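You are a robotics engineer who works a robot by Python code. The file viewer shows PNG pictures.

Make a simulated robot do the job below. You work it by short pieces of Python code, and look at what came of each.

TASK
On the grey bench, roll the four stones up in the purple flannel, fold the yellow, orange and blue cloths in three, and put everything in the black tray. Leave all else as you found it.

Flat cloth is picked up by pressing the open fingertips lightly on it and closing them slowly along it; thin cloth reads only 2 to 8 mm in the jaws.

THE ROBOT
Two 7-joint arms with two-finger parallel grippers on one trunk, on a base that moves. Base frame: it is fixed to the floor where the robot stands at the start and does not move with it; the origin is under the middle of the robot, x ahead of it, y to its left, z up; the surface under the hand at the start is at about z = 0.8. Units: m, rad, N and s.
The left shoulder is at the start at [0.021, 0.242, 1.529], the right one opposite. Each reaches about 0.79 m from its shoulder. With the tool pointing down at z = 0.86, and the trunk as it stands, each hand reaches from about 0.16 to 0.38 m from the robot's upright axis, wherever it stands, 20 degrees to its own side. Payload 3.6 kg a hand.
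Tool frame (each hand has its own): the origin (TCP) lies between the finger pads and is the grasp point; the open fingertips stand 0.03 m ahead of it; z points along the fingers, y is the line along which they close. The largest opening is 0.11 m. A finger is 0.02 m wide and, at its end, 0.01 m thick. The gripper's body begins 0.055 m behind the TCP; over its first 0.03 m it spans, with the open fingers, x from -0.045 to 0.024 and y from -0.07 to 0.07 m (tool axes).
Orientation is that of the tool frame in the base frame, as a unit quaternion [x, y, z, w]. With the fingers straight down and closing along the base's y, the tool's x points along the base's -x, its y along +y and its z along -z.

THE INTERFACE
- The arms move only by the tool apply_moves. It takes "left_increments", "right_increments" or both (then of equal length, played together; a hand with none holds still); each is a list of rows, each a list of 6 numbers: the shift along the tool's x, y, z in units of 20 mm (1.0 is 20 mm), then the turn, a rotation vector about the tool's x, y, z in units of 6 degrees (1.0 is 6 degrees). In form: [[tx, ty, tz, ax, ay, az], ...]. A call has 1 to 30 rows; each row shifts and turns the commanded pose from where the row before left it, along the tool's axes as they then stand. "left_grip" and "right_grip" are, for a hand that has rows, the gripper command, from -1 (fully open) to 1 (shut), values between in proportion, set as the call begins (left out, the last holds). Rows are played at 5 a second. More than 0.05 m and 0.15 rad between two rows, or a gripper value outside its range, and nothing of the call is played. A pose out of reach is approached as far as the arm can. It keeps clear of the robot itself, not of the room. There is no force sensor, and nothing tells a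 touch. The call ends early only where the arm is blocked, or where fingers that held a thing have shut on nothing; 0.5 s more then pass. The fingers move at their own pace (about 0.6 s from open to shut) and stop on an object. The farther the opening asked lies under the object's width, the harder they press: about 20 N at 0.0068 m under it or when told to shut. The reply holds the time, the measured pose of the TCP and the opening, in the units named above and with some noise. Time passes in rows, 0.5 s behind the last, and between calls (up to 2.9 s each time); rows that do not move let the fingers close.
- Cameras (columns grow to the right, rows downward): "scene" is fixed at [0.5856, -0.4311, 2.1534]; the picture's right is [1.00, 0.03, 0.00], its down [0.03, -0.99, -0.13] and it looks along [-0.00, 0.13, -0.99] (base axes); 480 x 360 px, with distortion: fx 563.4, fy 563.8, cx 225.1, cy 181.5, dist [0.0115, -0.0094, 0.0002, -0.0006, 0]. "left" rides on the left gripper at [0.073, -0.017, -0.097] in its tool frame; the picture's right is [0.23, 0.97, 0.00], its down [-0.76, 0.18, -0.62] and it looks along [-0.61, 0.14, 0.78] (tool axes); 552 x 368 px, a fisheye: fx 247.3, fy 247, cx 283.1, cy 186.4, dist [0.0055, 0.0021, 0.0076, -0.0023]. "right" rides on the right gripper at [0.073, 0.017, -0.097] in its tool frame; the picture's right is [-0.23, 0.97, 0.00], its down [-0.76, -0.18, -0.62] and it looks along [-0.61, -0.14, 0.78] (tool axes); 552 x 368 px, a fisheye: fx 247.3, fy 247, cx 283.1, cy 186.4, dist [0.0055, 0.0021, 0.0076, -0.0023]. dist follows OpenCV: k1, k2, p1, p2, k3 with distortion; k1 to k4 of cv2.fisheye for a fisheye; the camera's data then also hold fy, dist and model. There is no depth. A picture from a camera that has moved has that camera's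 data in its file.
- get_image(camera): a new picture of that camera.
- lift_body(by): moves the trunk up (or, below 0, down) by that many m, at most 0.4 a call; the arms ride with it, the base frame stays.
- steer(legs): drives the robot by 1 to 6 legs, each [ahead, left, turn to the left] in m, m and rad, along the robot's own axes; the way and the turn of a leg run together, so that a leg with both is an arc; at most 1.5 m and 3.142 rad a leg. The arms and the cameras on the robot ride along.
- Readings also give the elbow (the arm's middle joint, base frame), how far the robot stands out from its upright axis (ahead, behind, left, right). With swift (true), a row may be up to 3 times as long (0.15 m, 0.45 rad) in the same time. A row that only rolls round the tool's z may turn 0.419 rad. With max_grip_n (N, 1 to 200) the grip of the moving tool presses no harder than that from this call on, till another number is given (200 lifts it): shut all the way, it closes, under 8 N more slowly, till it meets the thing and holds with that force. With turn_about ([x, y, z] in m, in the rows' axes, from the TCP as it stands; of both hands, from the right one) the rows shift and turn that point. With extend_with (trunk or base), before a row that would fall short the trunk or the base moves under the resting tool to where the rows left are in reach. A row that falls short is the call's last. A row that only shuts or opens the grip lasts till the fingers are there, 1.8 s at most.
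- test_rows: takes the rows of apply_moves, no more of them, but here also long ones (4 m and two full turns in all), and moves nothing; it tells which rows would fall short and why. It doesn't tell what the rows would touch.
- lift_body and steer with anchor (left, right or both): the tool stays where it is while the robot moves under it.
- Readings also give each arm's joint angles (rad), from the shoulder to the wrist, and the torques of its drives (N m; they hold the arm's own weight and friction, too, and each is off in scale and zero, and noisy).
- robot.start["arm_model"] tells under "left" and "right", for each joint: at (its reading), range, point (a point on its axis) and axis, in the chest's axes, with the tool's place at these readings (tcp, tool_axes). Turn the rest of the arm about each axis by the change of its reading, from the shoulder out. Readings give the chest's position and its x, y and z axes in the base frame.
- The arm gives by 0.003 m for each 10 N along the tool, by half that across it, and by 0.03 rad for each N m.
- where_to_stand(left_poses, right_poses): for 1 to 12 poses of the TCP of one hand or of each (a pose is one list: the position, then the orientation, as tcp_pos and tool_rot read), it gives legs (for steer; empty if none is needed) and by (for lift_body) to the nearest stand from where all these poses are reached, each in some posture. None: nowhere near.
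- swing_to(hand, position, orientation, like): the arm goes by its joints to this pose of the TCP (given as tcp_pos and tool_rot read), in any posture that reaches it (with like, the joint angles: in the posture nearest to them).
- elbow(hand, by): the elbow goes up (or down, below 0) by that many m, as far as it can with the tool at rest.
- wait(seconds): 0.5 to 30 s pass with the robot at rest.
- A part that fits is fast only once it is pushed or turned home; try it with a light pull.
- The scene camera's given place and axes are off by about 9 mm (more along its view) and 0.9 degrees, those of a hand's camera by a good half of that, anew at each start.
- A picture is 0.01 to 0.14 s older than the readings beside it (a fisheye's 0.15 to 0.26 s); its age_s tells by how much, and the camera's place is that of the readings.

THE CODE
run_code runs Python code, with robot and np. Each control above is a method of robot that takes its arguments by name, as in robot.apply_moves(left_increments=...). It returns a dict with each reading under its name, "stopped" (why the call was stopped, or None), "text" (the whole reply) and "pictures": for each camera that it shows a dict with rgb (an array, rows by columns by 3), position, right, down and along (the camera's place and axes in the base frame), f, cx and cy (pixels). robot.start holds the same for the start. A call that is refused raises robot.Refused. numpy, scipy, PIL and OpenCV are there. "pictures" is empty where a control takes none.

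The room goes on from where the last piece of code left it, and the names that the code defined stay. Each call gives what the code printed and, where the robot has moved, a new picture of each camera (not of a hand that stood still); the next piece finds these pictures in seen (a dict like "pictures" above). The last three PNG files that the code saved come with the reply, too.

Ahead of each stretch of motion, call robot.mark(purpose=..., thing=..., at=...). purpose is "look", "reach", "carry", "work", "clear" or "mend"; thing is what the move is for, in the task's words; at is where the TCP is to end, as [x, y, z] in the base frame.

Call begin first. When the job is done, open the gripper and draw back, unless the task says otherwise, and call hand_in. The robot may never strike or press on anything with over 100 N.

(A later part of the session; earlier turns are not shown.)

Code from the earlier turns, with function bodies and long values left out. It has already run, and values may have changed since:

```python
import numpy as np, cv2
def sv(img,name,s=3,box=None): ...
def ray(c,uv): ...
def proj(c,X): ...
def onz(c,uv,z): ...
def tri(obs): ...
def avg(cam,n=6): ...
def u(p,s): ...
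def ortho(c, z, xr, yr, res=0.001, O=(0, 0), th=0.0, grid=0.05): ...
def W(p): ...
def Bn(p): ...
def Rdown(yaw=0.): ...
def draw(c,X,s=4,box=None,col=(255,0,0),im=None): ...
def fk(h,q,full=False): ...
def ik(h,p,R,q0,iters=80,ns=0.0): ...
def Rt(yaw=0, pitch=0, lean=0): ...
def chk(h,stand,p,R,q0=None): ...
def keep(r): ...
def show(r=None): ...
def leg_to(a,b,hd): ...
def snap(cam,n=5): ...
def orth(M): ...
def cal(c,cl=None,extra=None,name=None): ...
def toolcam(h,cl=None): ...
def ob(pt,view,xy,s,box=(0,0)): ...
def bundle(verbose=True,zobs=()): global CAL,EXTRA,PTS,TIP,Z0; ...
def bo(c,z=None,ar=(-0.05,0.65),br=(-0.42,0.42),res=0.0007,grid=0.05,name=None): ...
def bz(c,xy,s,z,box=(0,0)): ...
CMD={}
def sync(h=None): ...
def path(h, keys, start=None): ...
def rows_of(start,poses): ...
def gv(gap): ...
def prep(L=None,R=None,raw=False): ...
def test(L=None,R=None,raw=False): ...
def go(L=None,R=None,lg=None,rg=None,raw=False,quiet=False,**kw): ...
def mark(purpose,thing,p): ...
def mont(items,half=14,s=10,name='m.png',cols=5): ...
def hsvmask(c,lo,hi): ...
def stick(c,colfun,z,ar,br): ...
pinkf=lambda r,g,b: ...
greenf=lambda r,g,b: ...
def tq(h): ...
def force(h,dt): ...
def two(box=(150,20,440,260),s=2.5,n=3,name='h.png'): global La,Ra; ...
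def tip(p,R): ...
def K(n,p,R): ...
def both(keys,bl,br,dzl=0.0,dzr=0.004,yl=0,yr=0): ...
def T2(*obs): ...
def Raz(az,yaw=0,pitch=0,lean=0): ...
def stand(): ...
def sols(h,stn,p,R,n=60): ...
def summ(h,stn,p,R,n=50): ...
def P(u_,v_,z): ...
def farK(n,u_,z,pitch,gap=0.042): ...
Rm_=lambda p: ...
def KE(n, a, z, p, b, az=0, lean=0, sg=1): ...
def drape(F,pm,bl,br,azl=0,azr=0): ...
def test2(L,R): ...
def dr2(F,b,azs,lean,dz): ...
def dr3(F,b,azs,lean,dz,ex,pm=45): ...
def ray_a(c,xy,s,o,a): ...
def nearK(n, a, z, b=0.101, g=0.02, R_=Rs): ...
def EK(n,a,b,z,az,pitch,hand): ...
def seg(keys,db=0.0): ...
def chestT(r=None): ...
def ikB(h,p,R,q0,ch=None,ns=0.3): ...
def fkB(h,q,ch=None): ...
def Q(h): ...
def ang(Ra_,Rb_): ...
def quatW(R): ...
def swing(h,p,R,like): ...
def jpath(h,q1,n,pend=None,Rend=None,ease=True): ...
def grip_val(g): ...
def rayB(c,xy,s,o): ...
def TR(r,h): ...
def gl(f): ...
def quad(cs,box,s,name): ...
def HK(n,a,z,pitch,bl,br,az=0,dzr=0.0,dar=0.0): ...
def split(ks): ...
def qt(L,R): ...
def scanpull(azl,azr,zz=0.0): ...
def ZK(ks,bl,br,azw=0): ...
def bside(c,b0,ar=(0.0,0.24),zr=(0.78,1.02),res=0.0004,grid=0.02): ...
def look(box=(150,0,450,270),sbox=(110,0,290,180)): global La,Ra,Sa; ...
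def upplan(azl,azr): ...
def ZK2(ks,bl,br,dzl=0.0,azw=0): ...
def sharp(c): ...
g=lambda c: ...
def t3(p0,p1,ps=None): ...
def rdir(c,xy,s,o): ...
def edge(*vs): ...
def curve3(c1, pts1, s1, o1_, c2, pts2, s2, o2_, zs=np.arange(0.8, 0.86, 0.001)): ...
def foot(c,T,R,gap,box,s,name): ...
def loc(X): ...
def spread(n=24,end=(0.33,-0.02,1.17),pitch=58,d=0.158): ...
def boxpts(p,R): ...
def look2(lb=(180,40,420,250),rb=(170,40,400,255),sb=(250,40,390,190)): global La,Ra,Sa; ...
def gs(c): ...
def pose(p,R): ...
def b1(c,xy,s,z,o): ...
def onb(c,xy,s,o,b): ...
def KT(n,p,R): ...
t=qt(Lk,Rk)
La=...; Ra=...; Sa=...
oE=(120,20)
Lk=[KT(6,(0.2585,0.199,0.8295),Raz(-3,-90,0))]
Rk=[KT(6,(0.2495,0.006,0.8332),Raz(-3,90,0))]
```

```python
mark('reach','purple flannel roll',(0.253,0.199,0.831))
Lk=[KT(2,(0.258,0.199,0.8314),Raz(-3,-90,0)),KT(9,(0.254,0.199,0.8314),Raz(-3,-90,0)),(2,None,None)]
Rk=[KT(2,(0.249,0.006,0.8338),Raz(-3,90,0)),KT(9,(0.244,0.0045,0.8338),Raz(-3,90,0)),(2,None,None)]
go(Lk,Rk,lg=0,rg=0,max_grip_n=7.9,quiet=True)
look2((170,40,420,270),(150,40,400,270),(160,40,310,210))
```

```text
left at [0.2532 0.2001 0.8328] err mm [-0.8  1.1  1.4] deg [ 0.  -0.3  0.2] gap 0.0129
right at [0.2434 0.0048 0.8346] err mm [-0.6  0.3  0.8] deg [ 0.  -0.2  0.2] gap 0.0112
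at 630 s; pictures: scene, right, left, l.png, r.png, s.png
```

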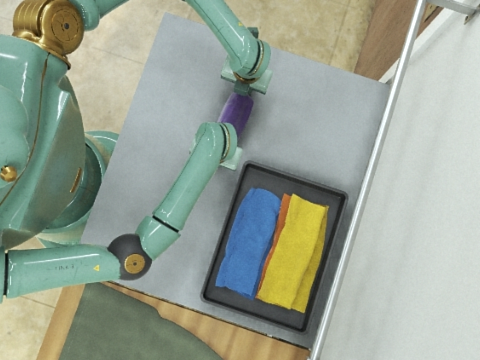

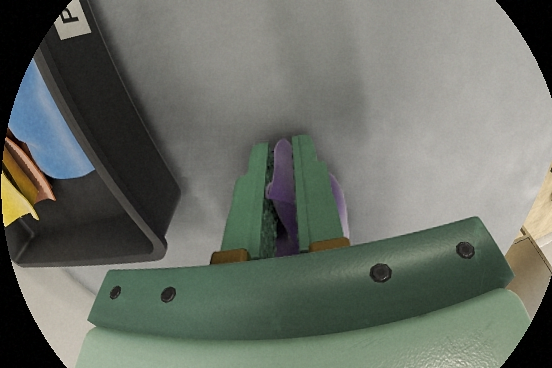

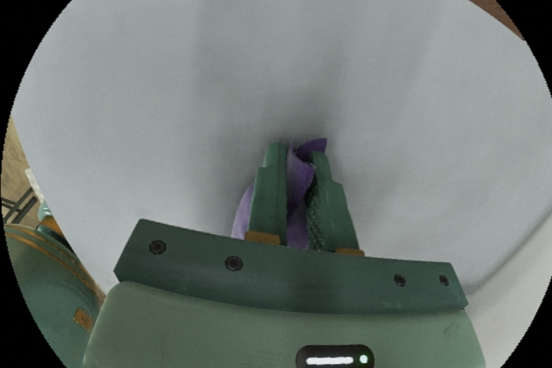

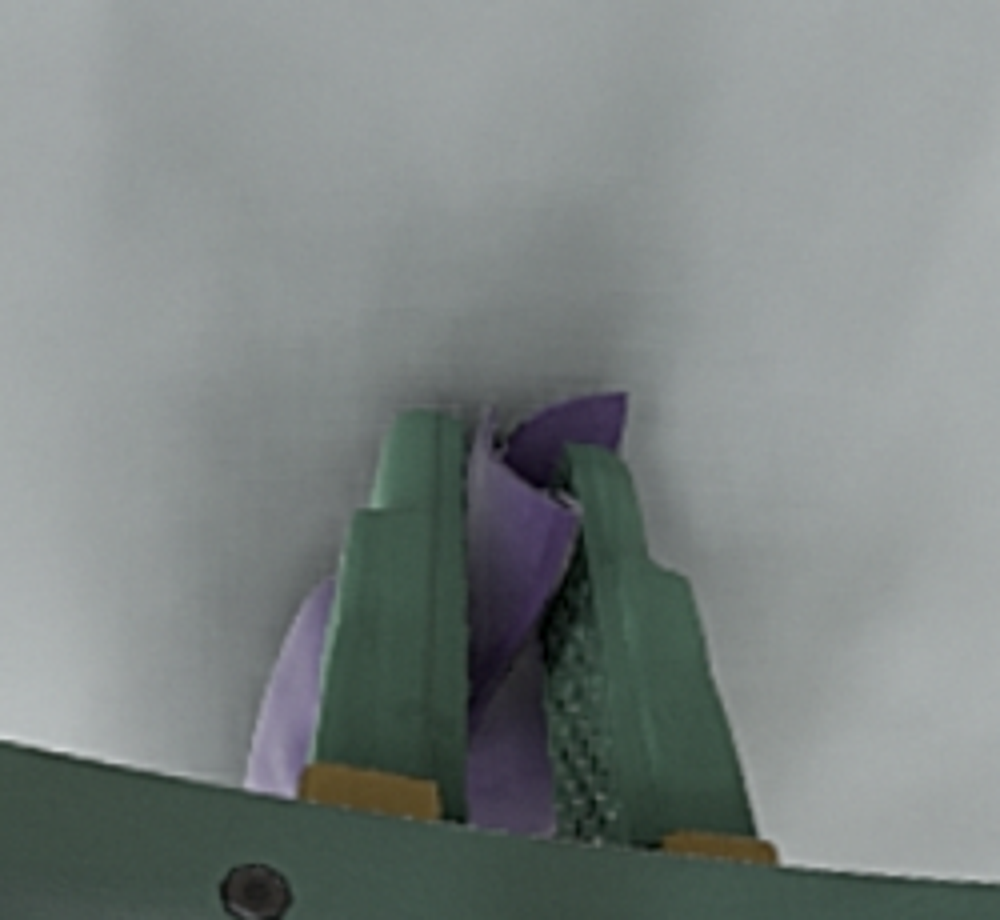

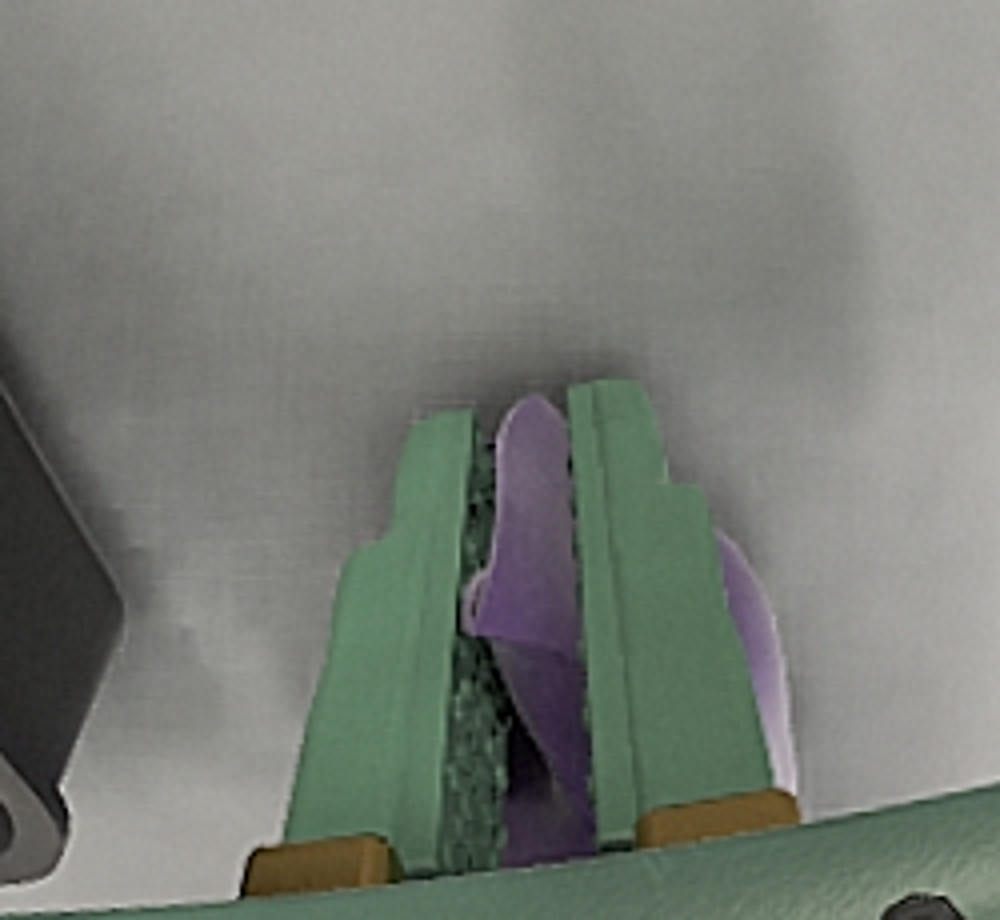

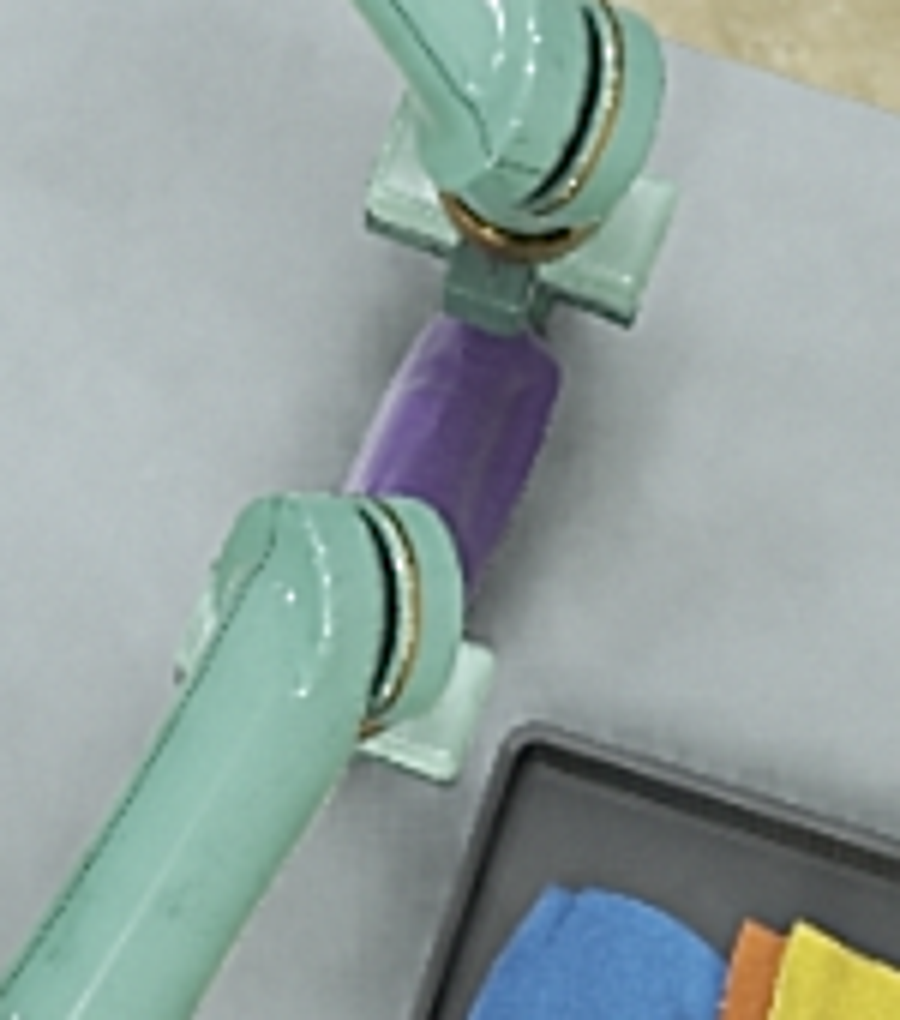

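```python
mark('carry','purple flannel roll',(0.254,0.198,0.872))
Lk=[(3,None,None),KT(8,(0.254,0.198,0.872),Raz(-3,-90,0))]
Rk=[(3,None,None),KT(8,(0.244,0.0055,0.8745),Raz(-3,90,0))]
go(Lk,Rk,lg=0,rg=0,max_grip_n=25,quiet=True)
look2((170,40,420,270),(150,40,400,270),(160,40,310,210))
```

```text
left at [0.2529 0.1993 0.8716] err mm [-1.1  1.3 -0.4] deg [-0. -0.  0.] gap 0.0061
right at [0.2441 0.0059 0.8752] err mm [0.1 0.4 0.7] deg [-0.2 -0.   0.2] gap 0.0091
at 632 s; pictures: scene, right, left, l.png, r.png, s.png
```

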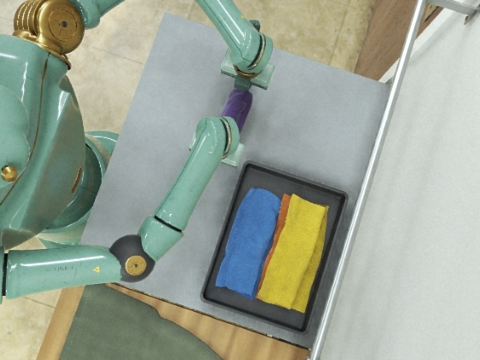

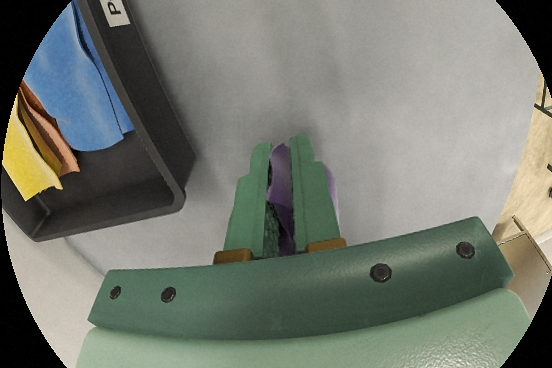

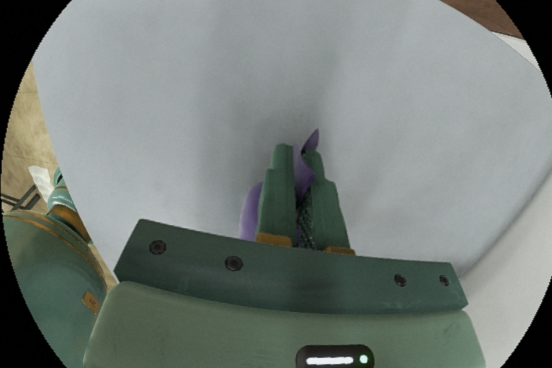

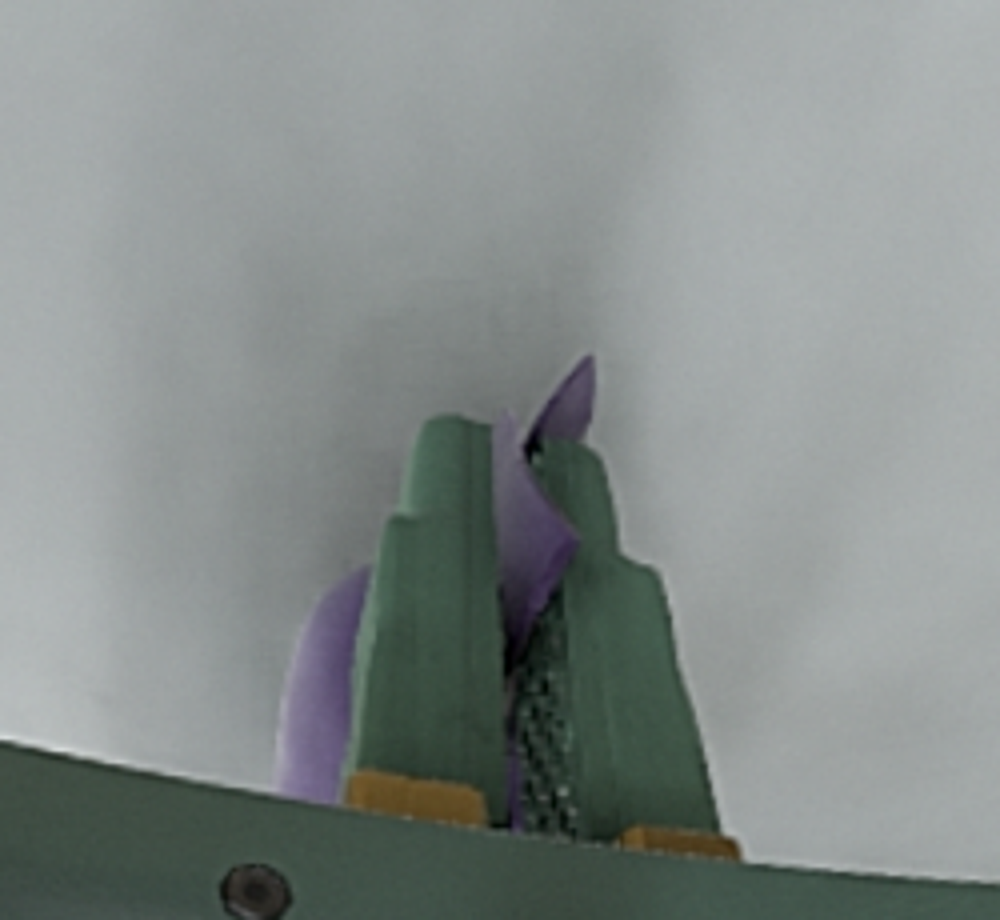

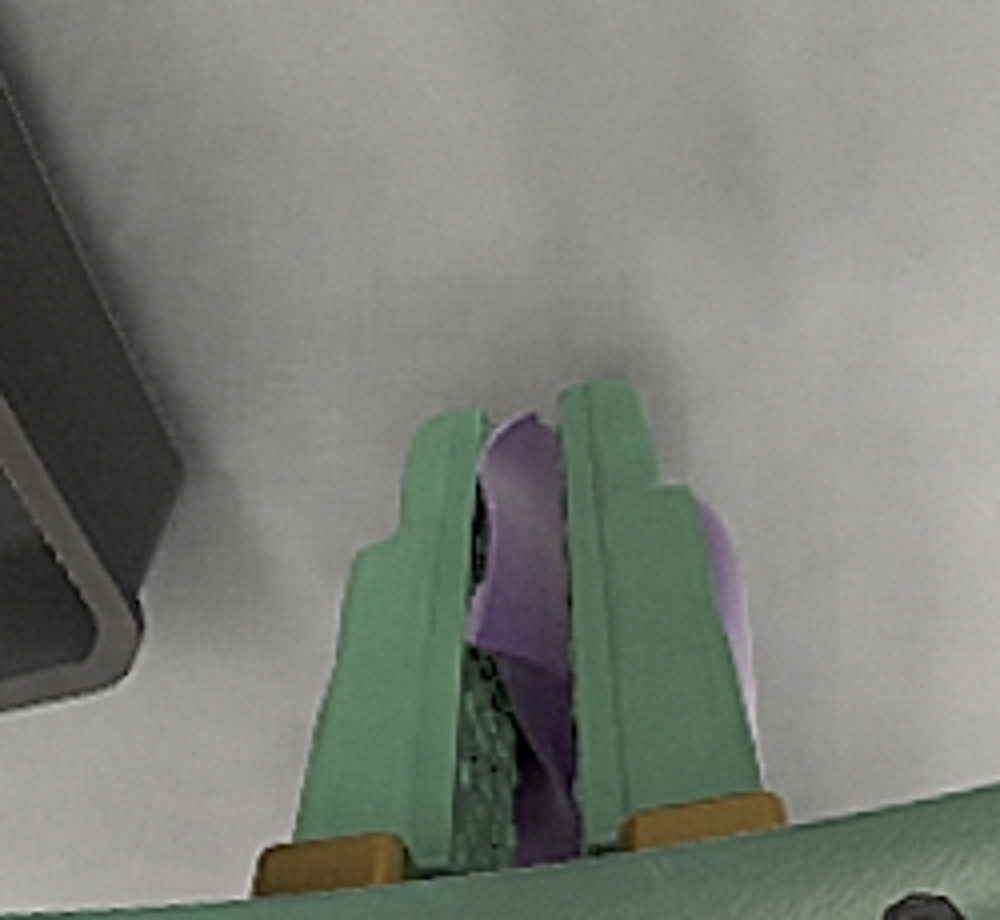

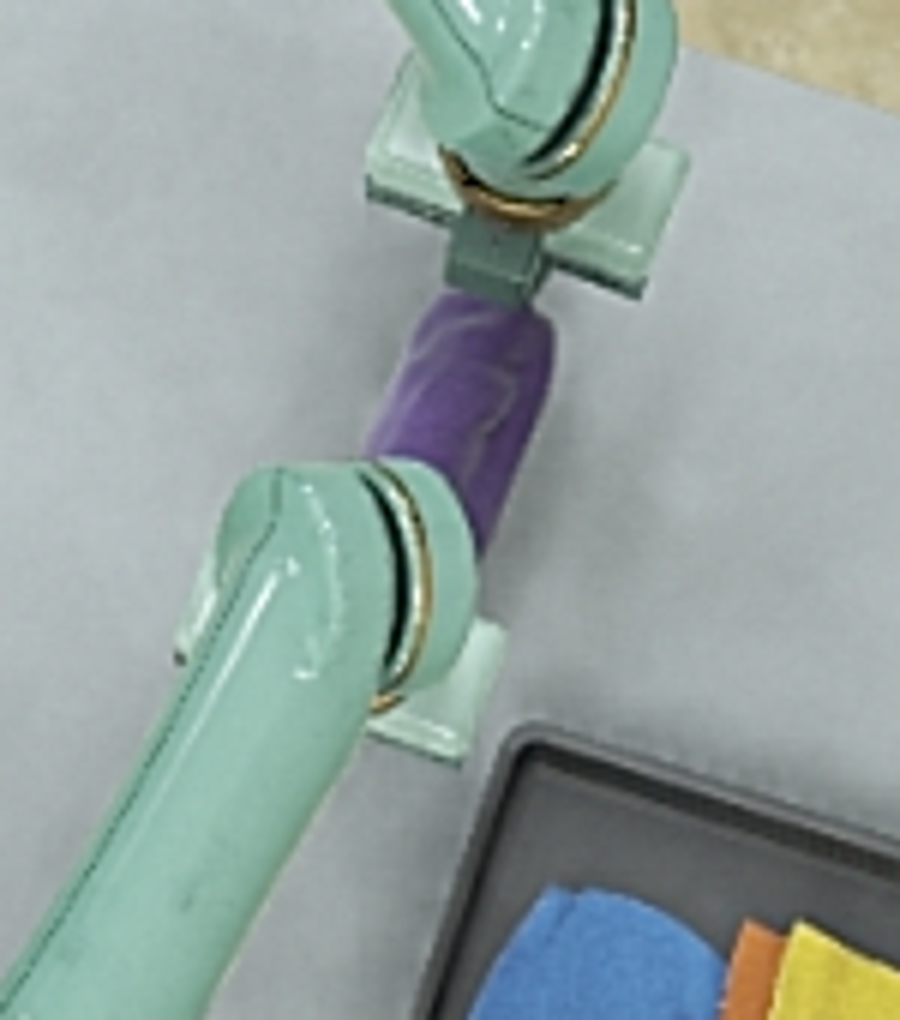

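```python
mark('carry','purple flannel roll',(0.362,-0.052,0.90))
def RK(keys,D=0.1928):
    Lk=[];Rk=[]
    for n,a,b,z,az,pt in keys:
        d=np.array([-np.sin(np.radians(az)),np.cos(np.radians(az)),0])*D/2
        c=np.array([a,b,z])   # c: middle between the clamps, 12 mm up from the fingertips
        Rl=Raz(az,-90,pt);Rr=Raz(az,90,pt)
        Lk.append((n,c+d-0.018*Rl[:,2]+[0,0,-0.00125],Rl)); Rk.append((n,c-d-0.018*Rr[:,2]+[0,0,0.00125],Rr))
    return Lk,Rk
Lk,Rk=RK([(6,0.251,0.098,0.912,-3,0),(4,0.275,0.050,0.928,-2,0),(8,0.350,-0.115,0.926,0,0),(6,0.364,-0.148,0.885,0,0)])
t=qt(Lk,Rk); print(t[:400])
if 'every row' in t:
    go(Lk,Rk)
    look2((150,40,420,270),(150,40,420,270),(180,130,360,350))
```

```text
every row is in reach
left at [ 0.3632 -0.0507  0.9018] err mm [-0.8  0.9  0. ] deg [ 0.1 -0.1  0.2] gap 0.0061
right at [ 0.3641 -0.2437  0.9045] err mm [0.1 0.7 0.2] deg [ 0.1  0.1 -0.1] gap 0.009
left B [ 0.3632 -0.0507  0.9018] z [ 0.001  0.002 -1.   ] y [1.    0.004 0.001] gap 0.0061 q [1.36, 0.28, -1.06, 1.37, 1.96, -2.34, 0.22] elb [0.17 0.16 1.03]
right B [ 0.3641 -0.2437  0.9045] z [-0.002  0.001 -1.   ] y [-1.     0.002  0.002] gap 0.009 q [1.41, 0.3, -1.13, 1.36, 1.98, -2.27, 0.19] elb [ 0.18 -0.46  1.04]
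t 637.6 base [-0.209 -0.148] -0.2 chest z 1.1385 out [0.62, 0.32, 0.38, 0.38] stopped None
at 638 s; pictures: scene, right, left, l.png, r.png, s.png
```

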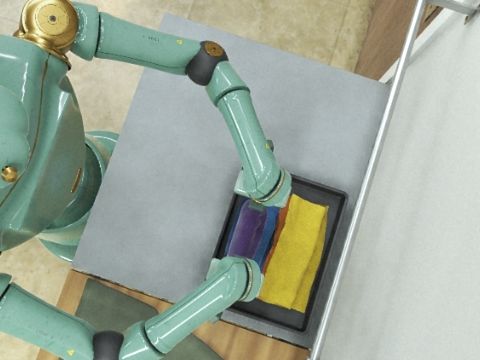

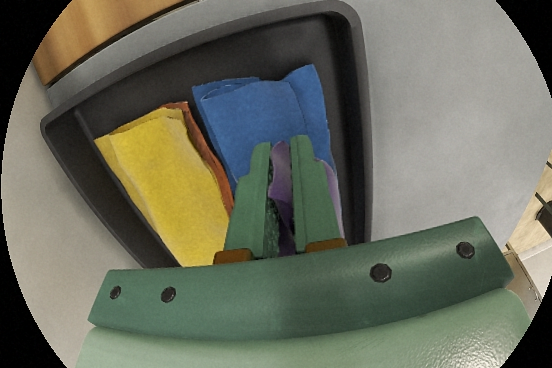

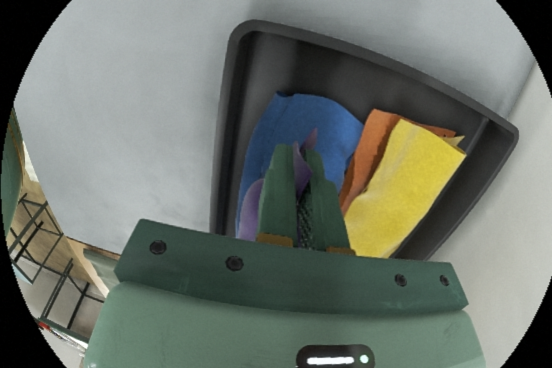

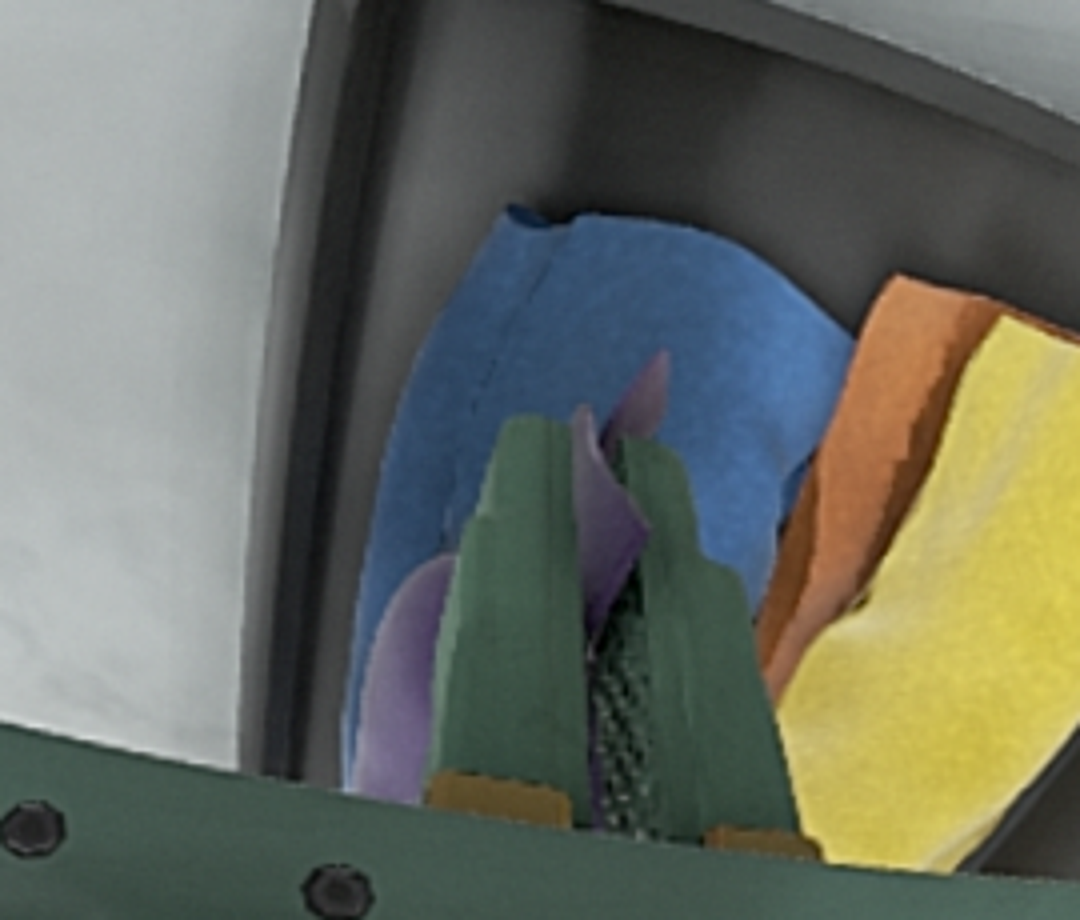

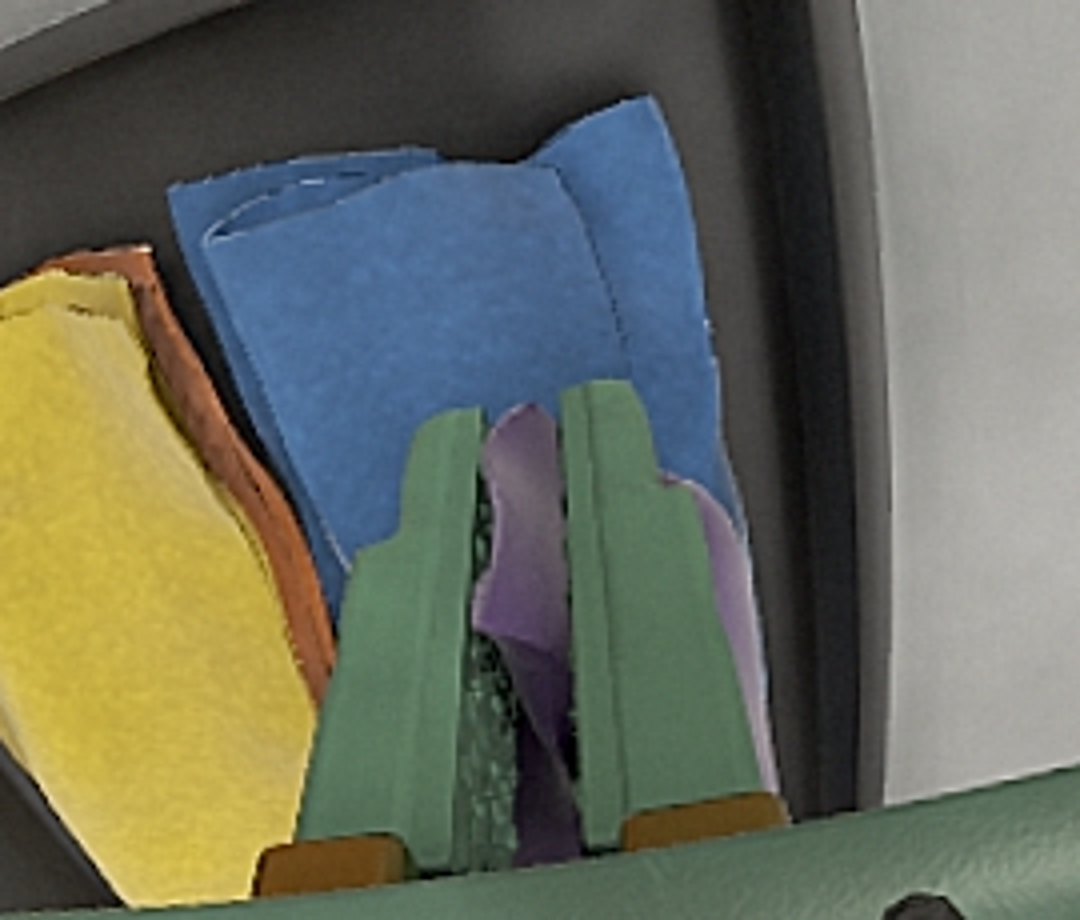

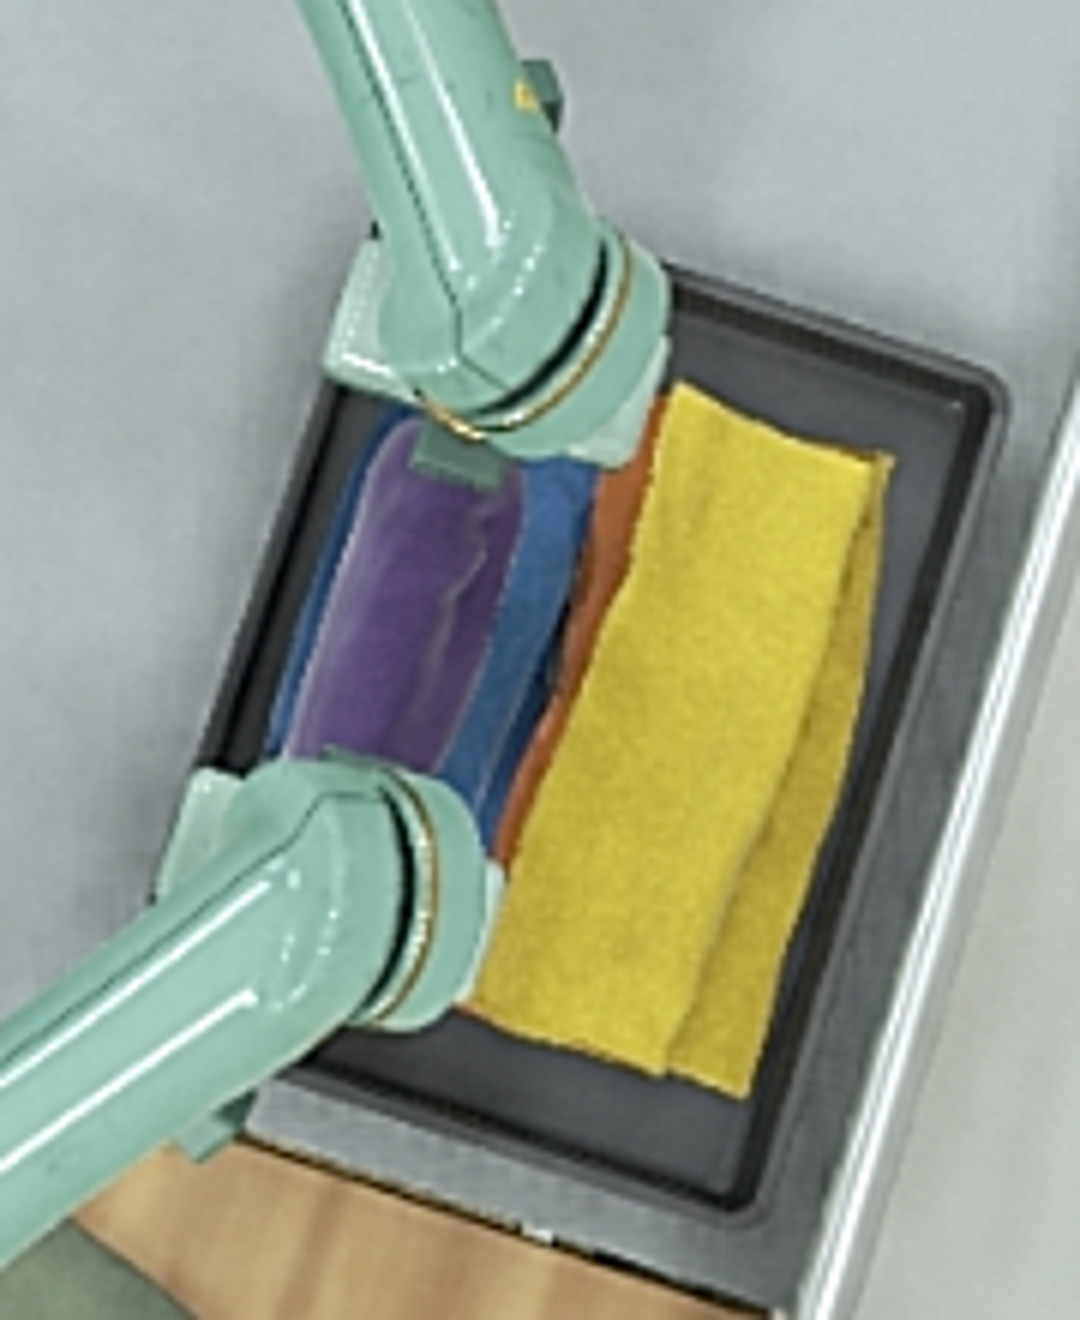

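```python
mark('carry','purple flannel roll',(0.381,-0.052,0.85))
Lk,Rk=RK([(4,0.376,-0.149,0.862,0,0),(3,0.381,-0.149,0.848,0,0),(4,0.381,-0.149,0.832,0,0)])
print(qt(Lk,Rk)[:200])
go(Lk,Rk,quiet=True)
look2((150,40,420,270),(150,40,420,270),(180,130,360,350))
```

```text
every row is in reach
left at [ 0.3802 -0.0518  0.8493] err mm [-0.8  0.8  0.6] deg [ 0.2 -0.1  0.2] gap 0.0061
right at [ 0.3814 -0.2444  0.8523] err mm [0.4 1.  1. ] deg [ 0.2  0.1 -0.1] gap 0.009
at 640 s; pictures: scene, right, left, l.png, r.png, s.png
```

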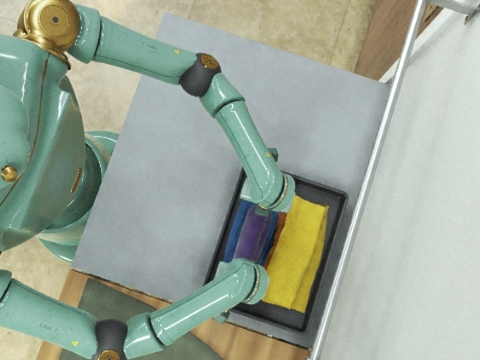

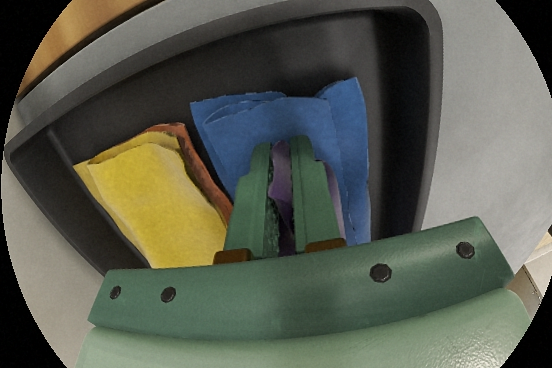

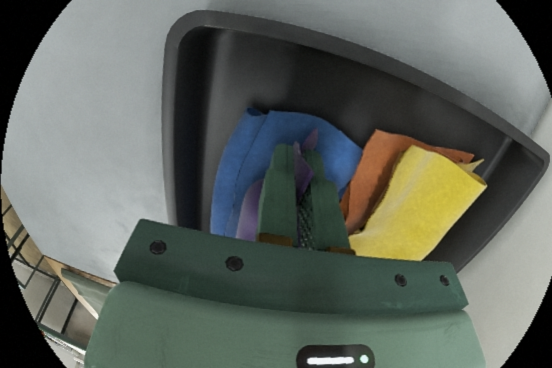

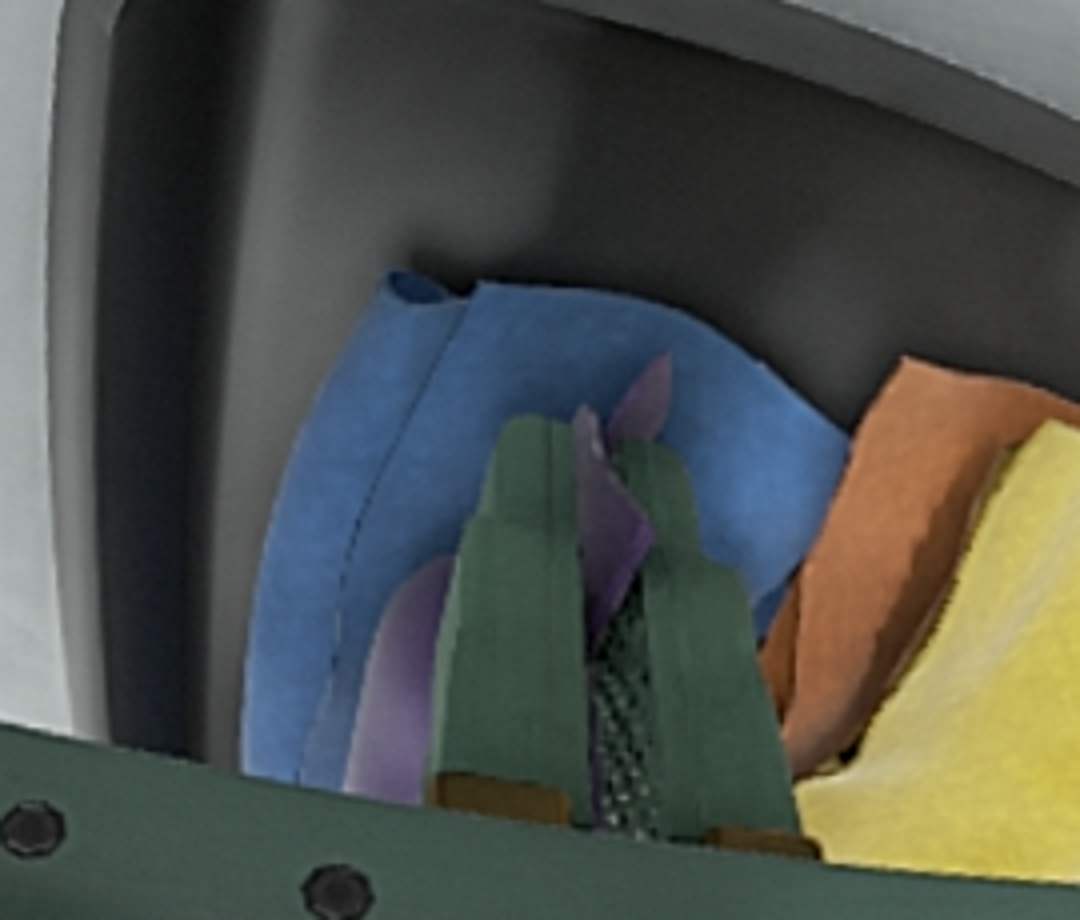

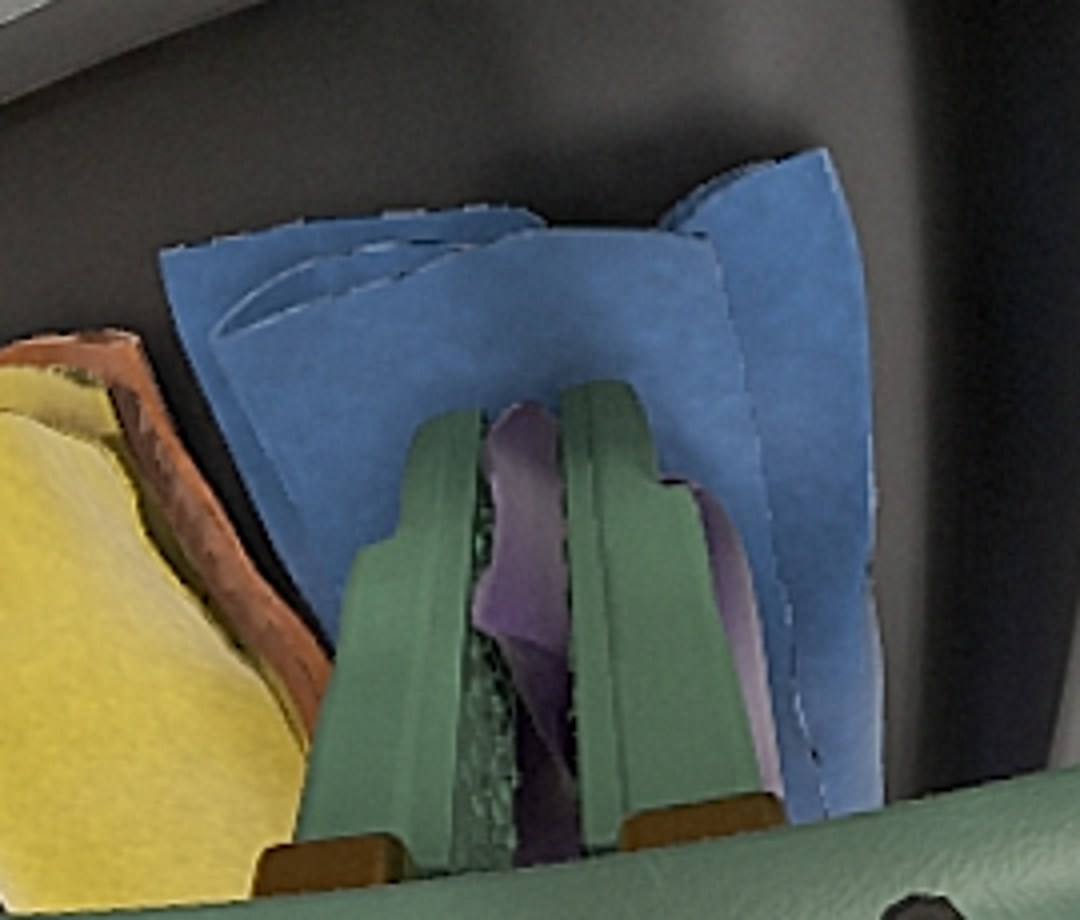

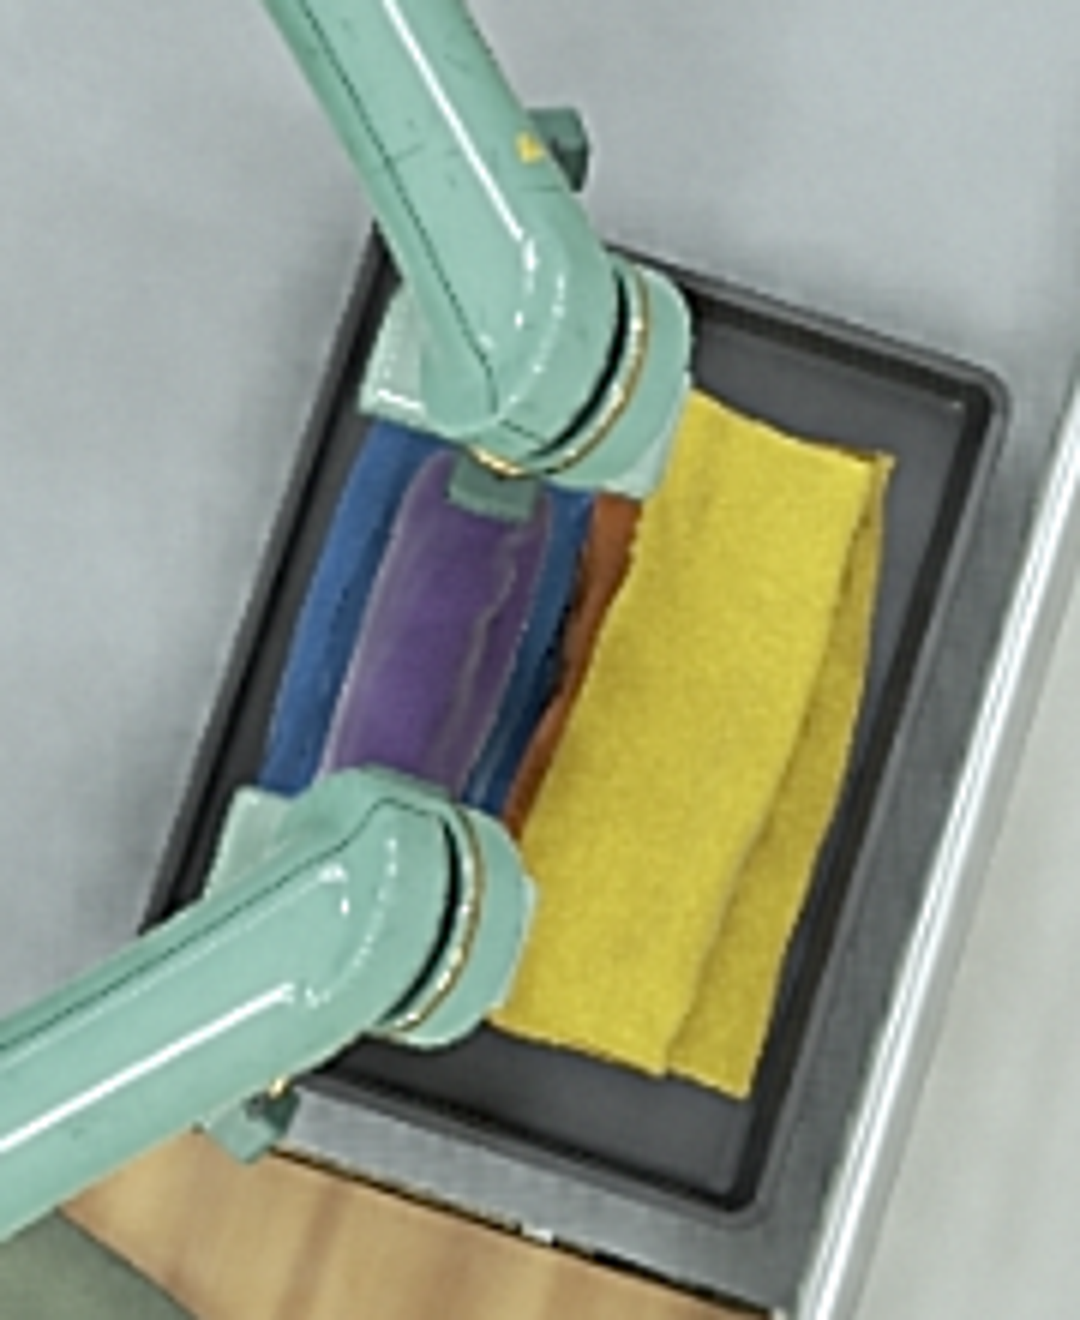

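```python
mark('clear','purple flannel roll',(0.381,-0.048,0.91))
pl,Rl=CMD['left']; pr,Rr=CMD['right']
Lk=[(3,pl+[0,0,0.0005],Rl),(6,pl+[0,0.004,0.058],Rl)]
Rk=[(3,pr+[0,0,0.0005],Rr),(6,pr+[0,-0.004,0.058],Rr)]
print(qt(Lk,Rk)[:200])
go(Lk,Rk,lg=0.04,rg=0.04,quiet=True)
look2((150,40,420,270),(150,40,420,270),(180,130,360,350))
```

```text
every row is in reach
left at [ 0.3806 -0.0477  0.9062] err mm [-0.4  0.9 -0.6] deg [ 0.1 -0.1  0.2] gap 0.04
right at [ 0.3813 -0.2488  0.9091] err mm [ 0.3  0.6 -0.2] deg [ 0.1  0.2 -0.1] gap 0.04
at 643 s; pictures: scene, right, left, l.png, r.png, s.png
```

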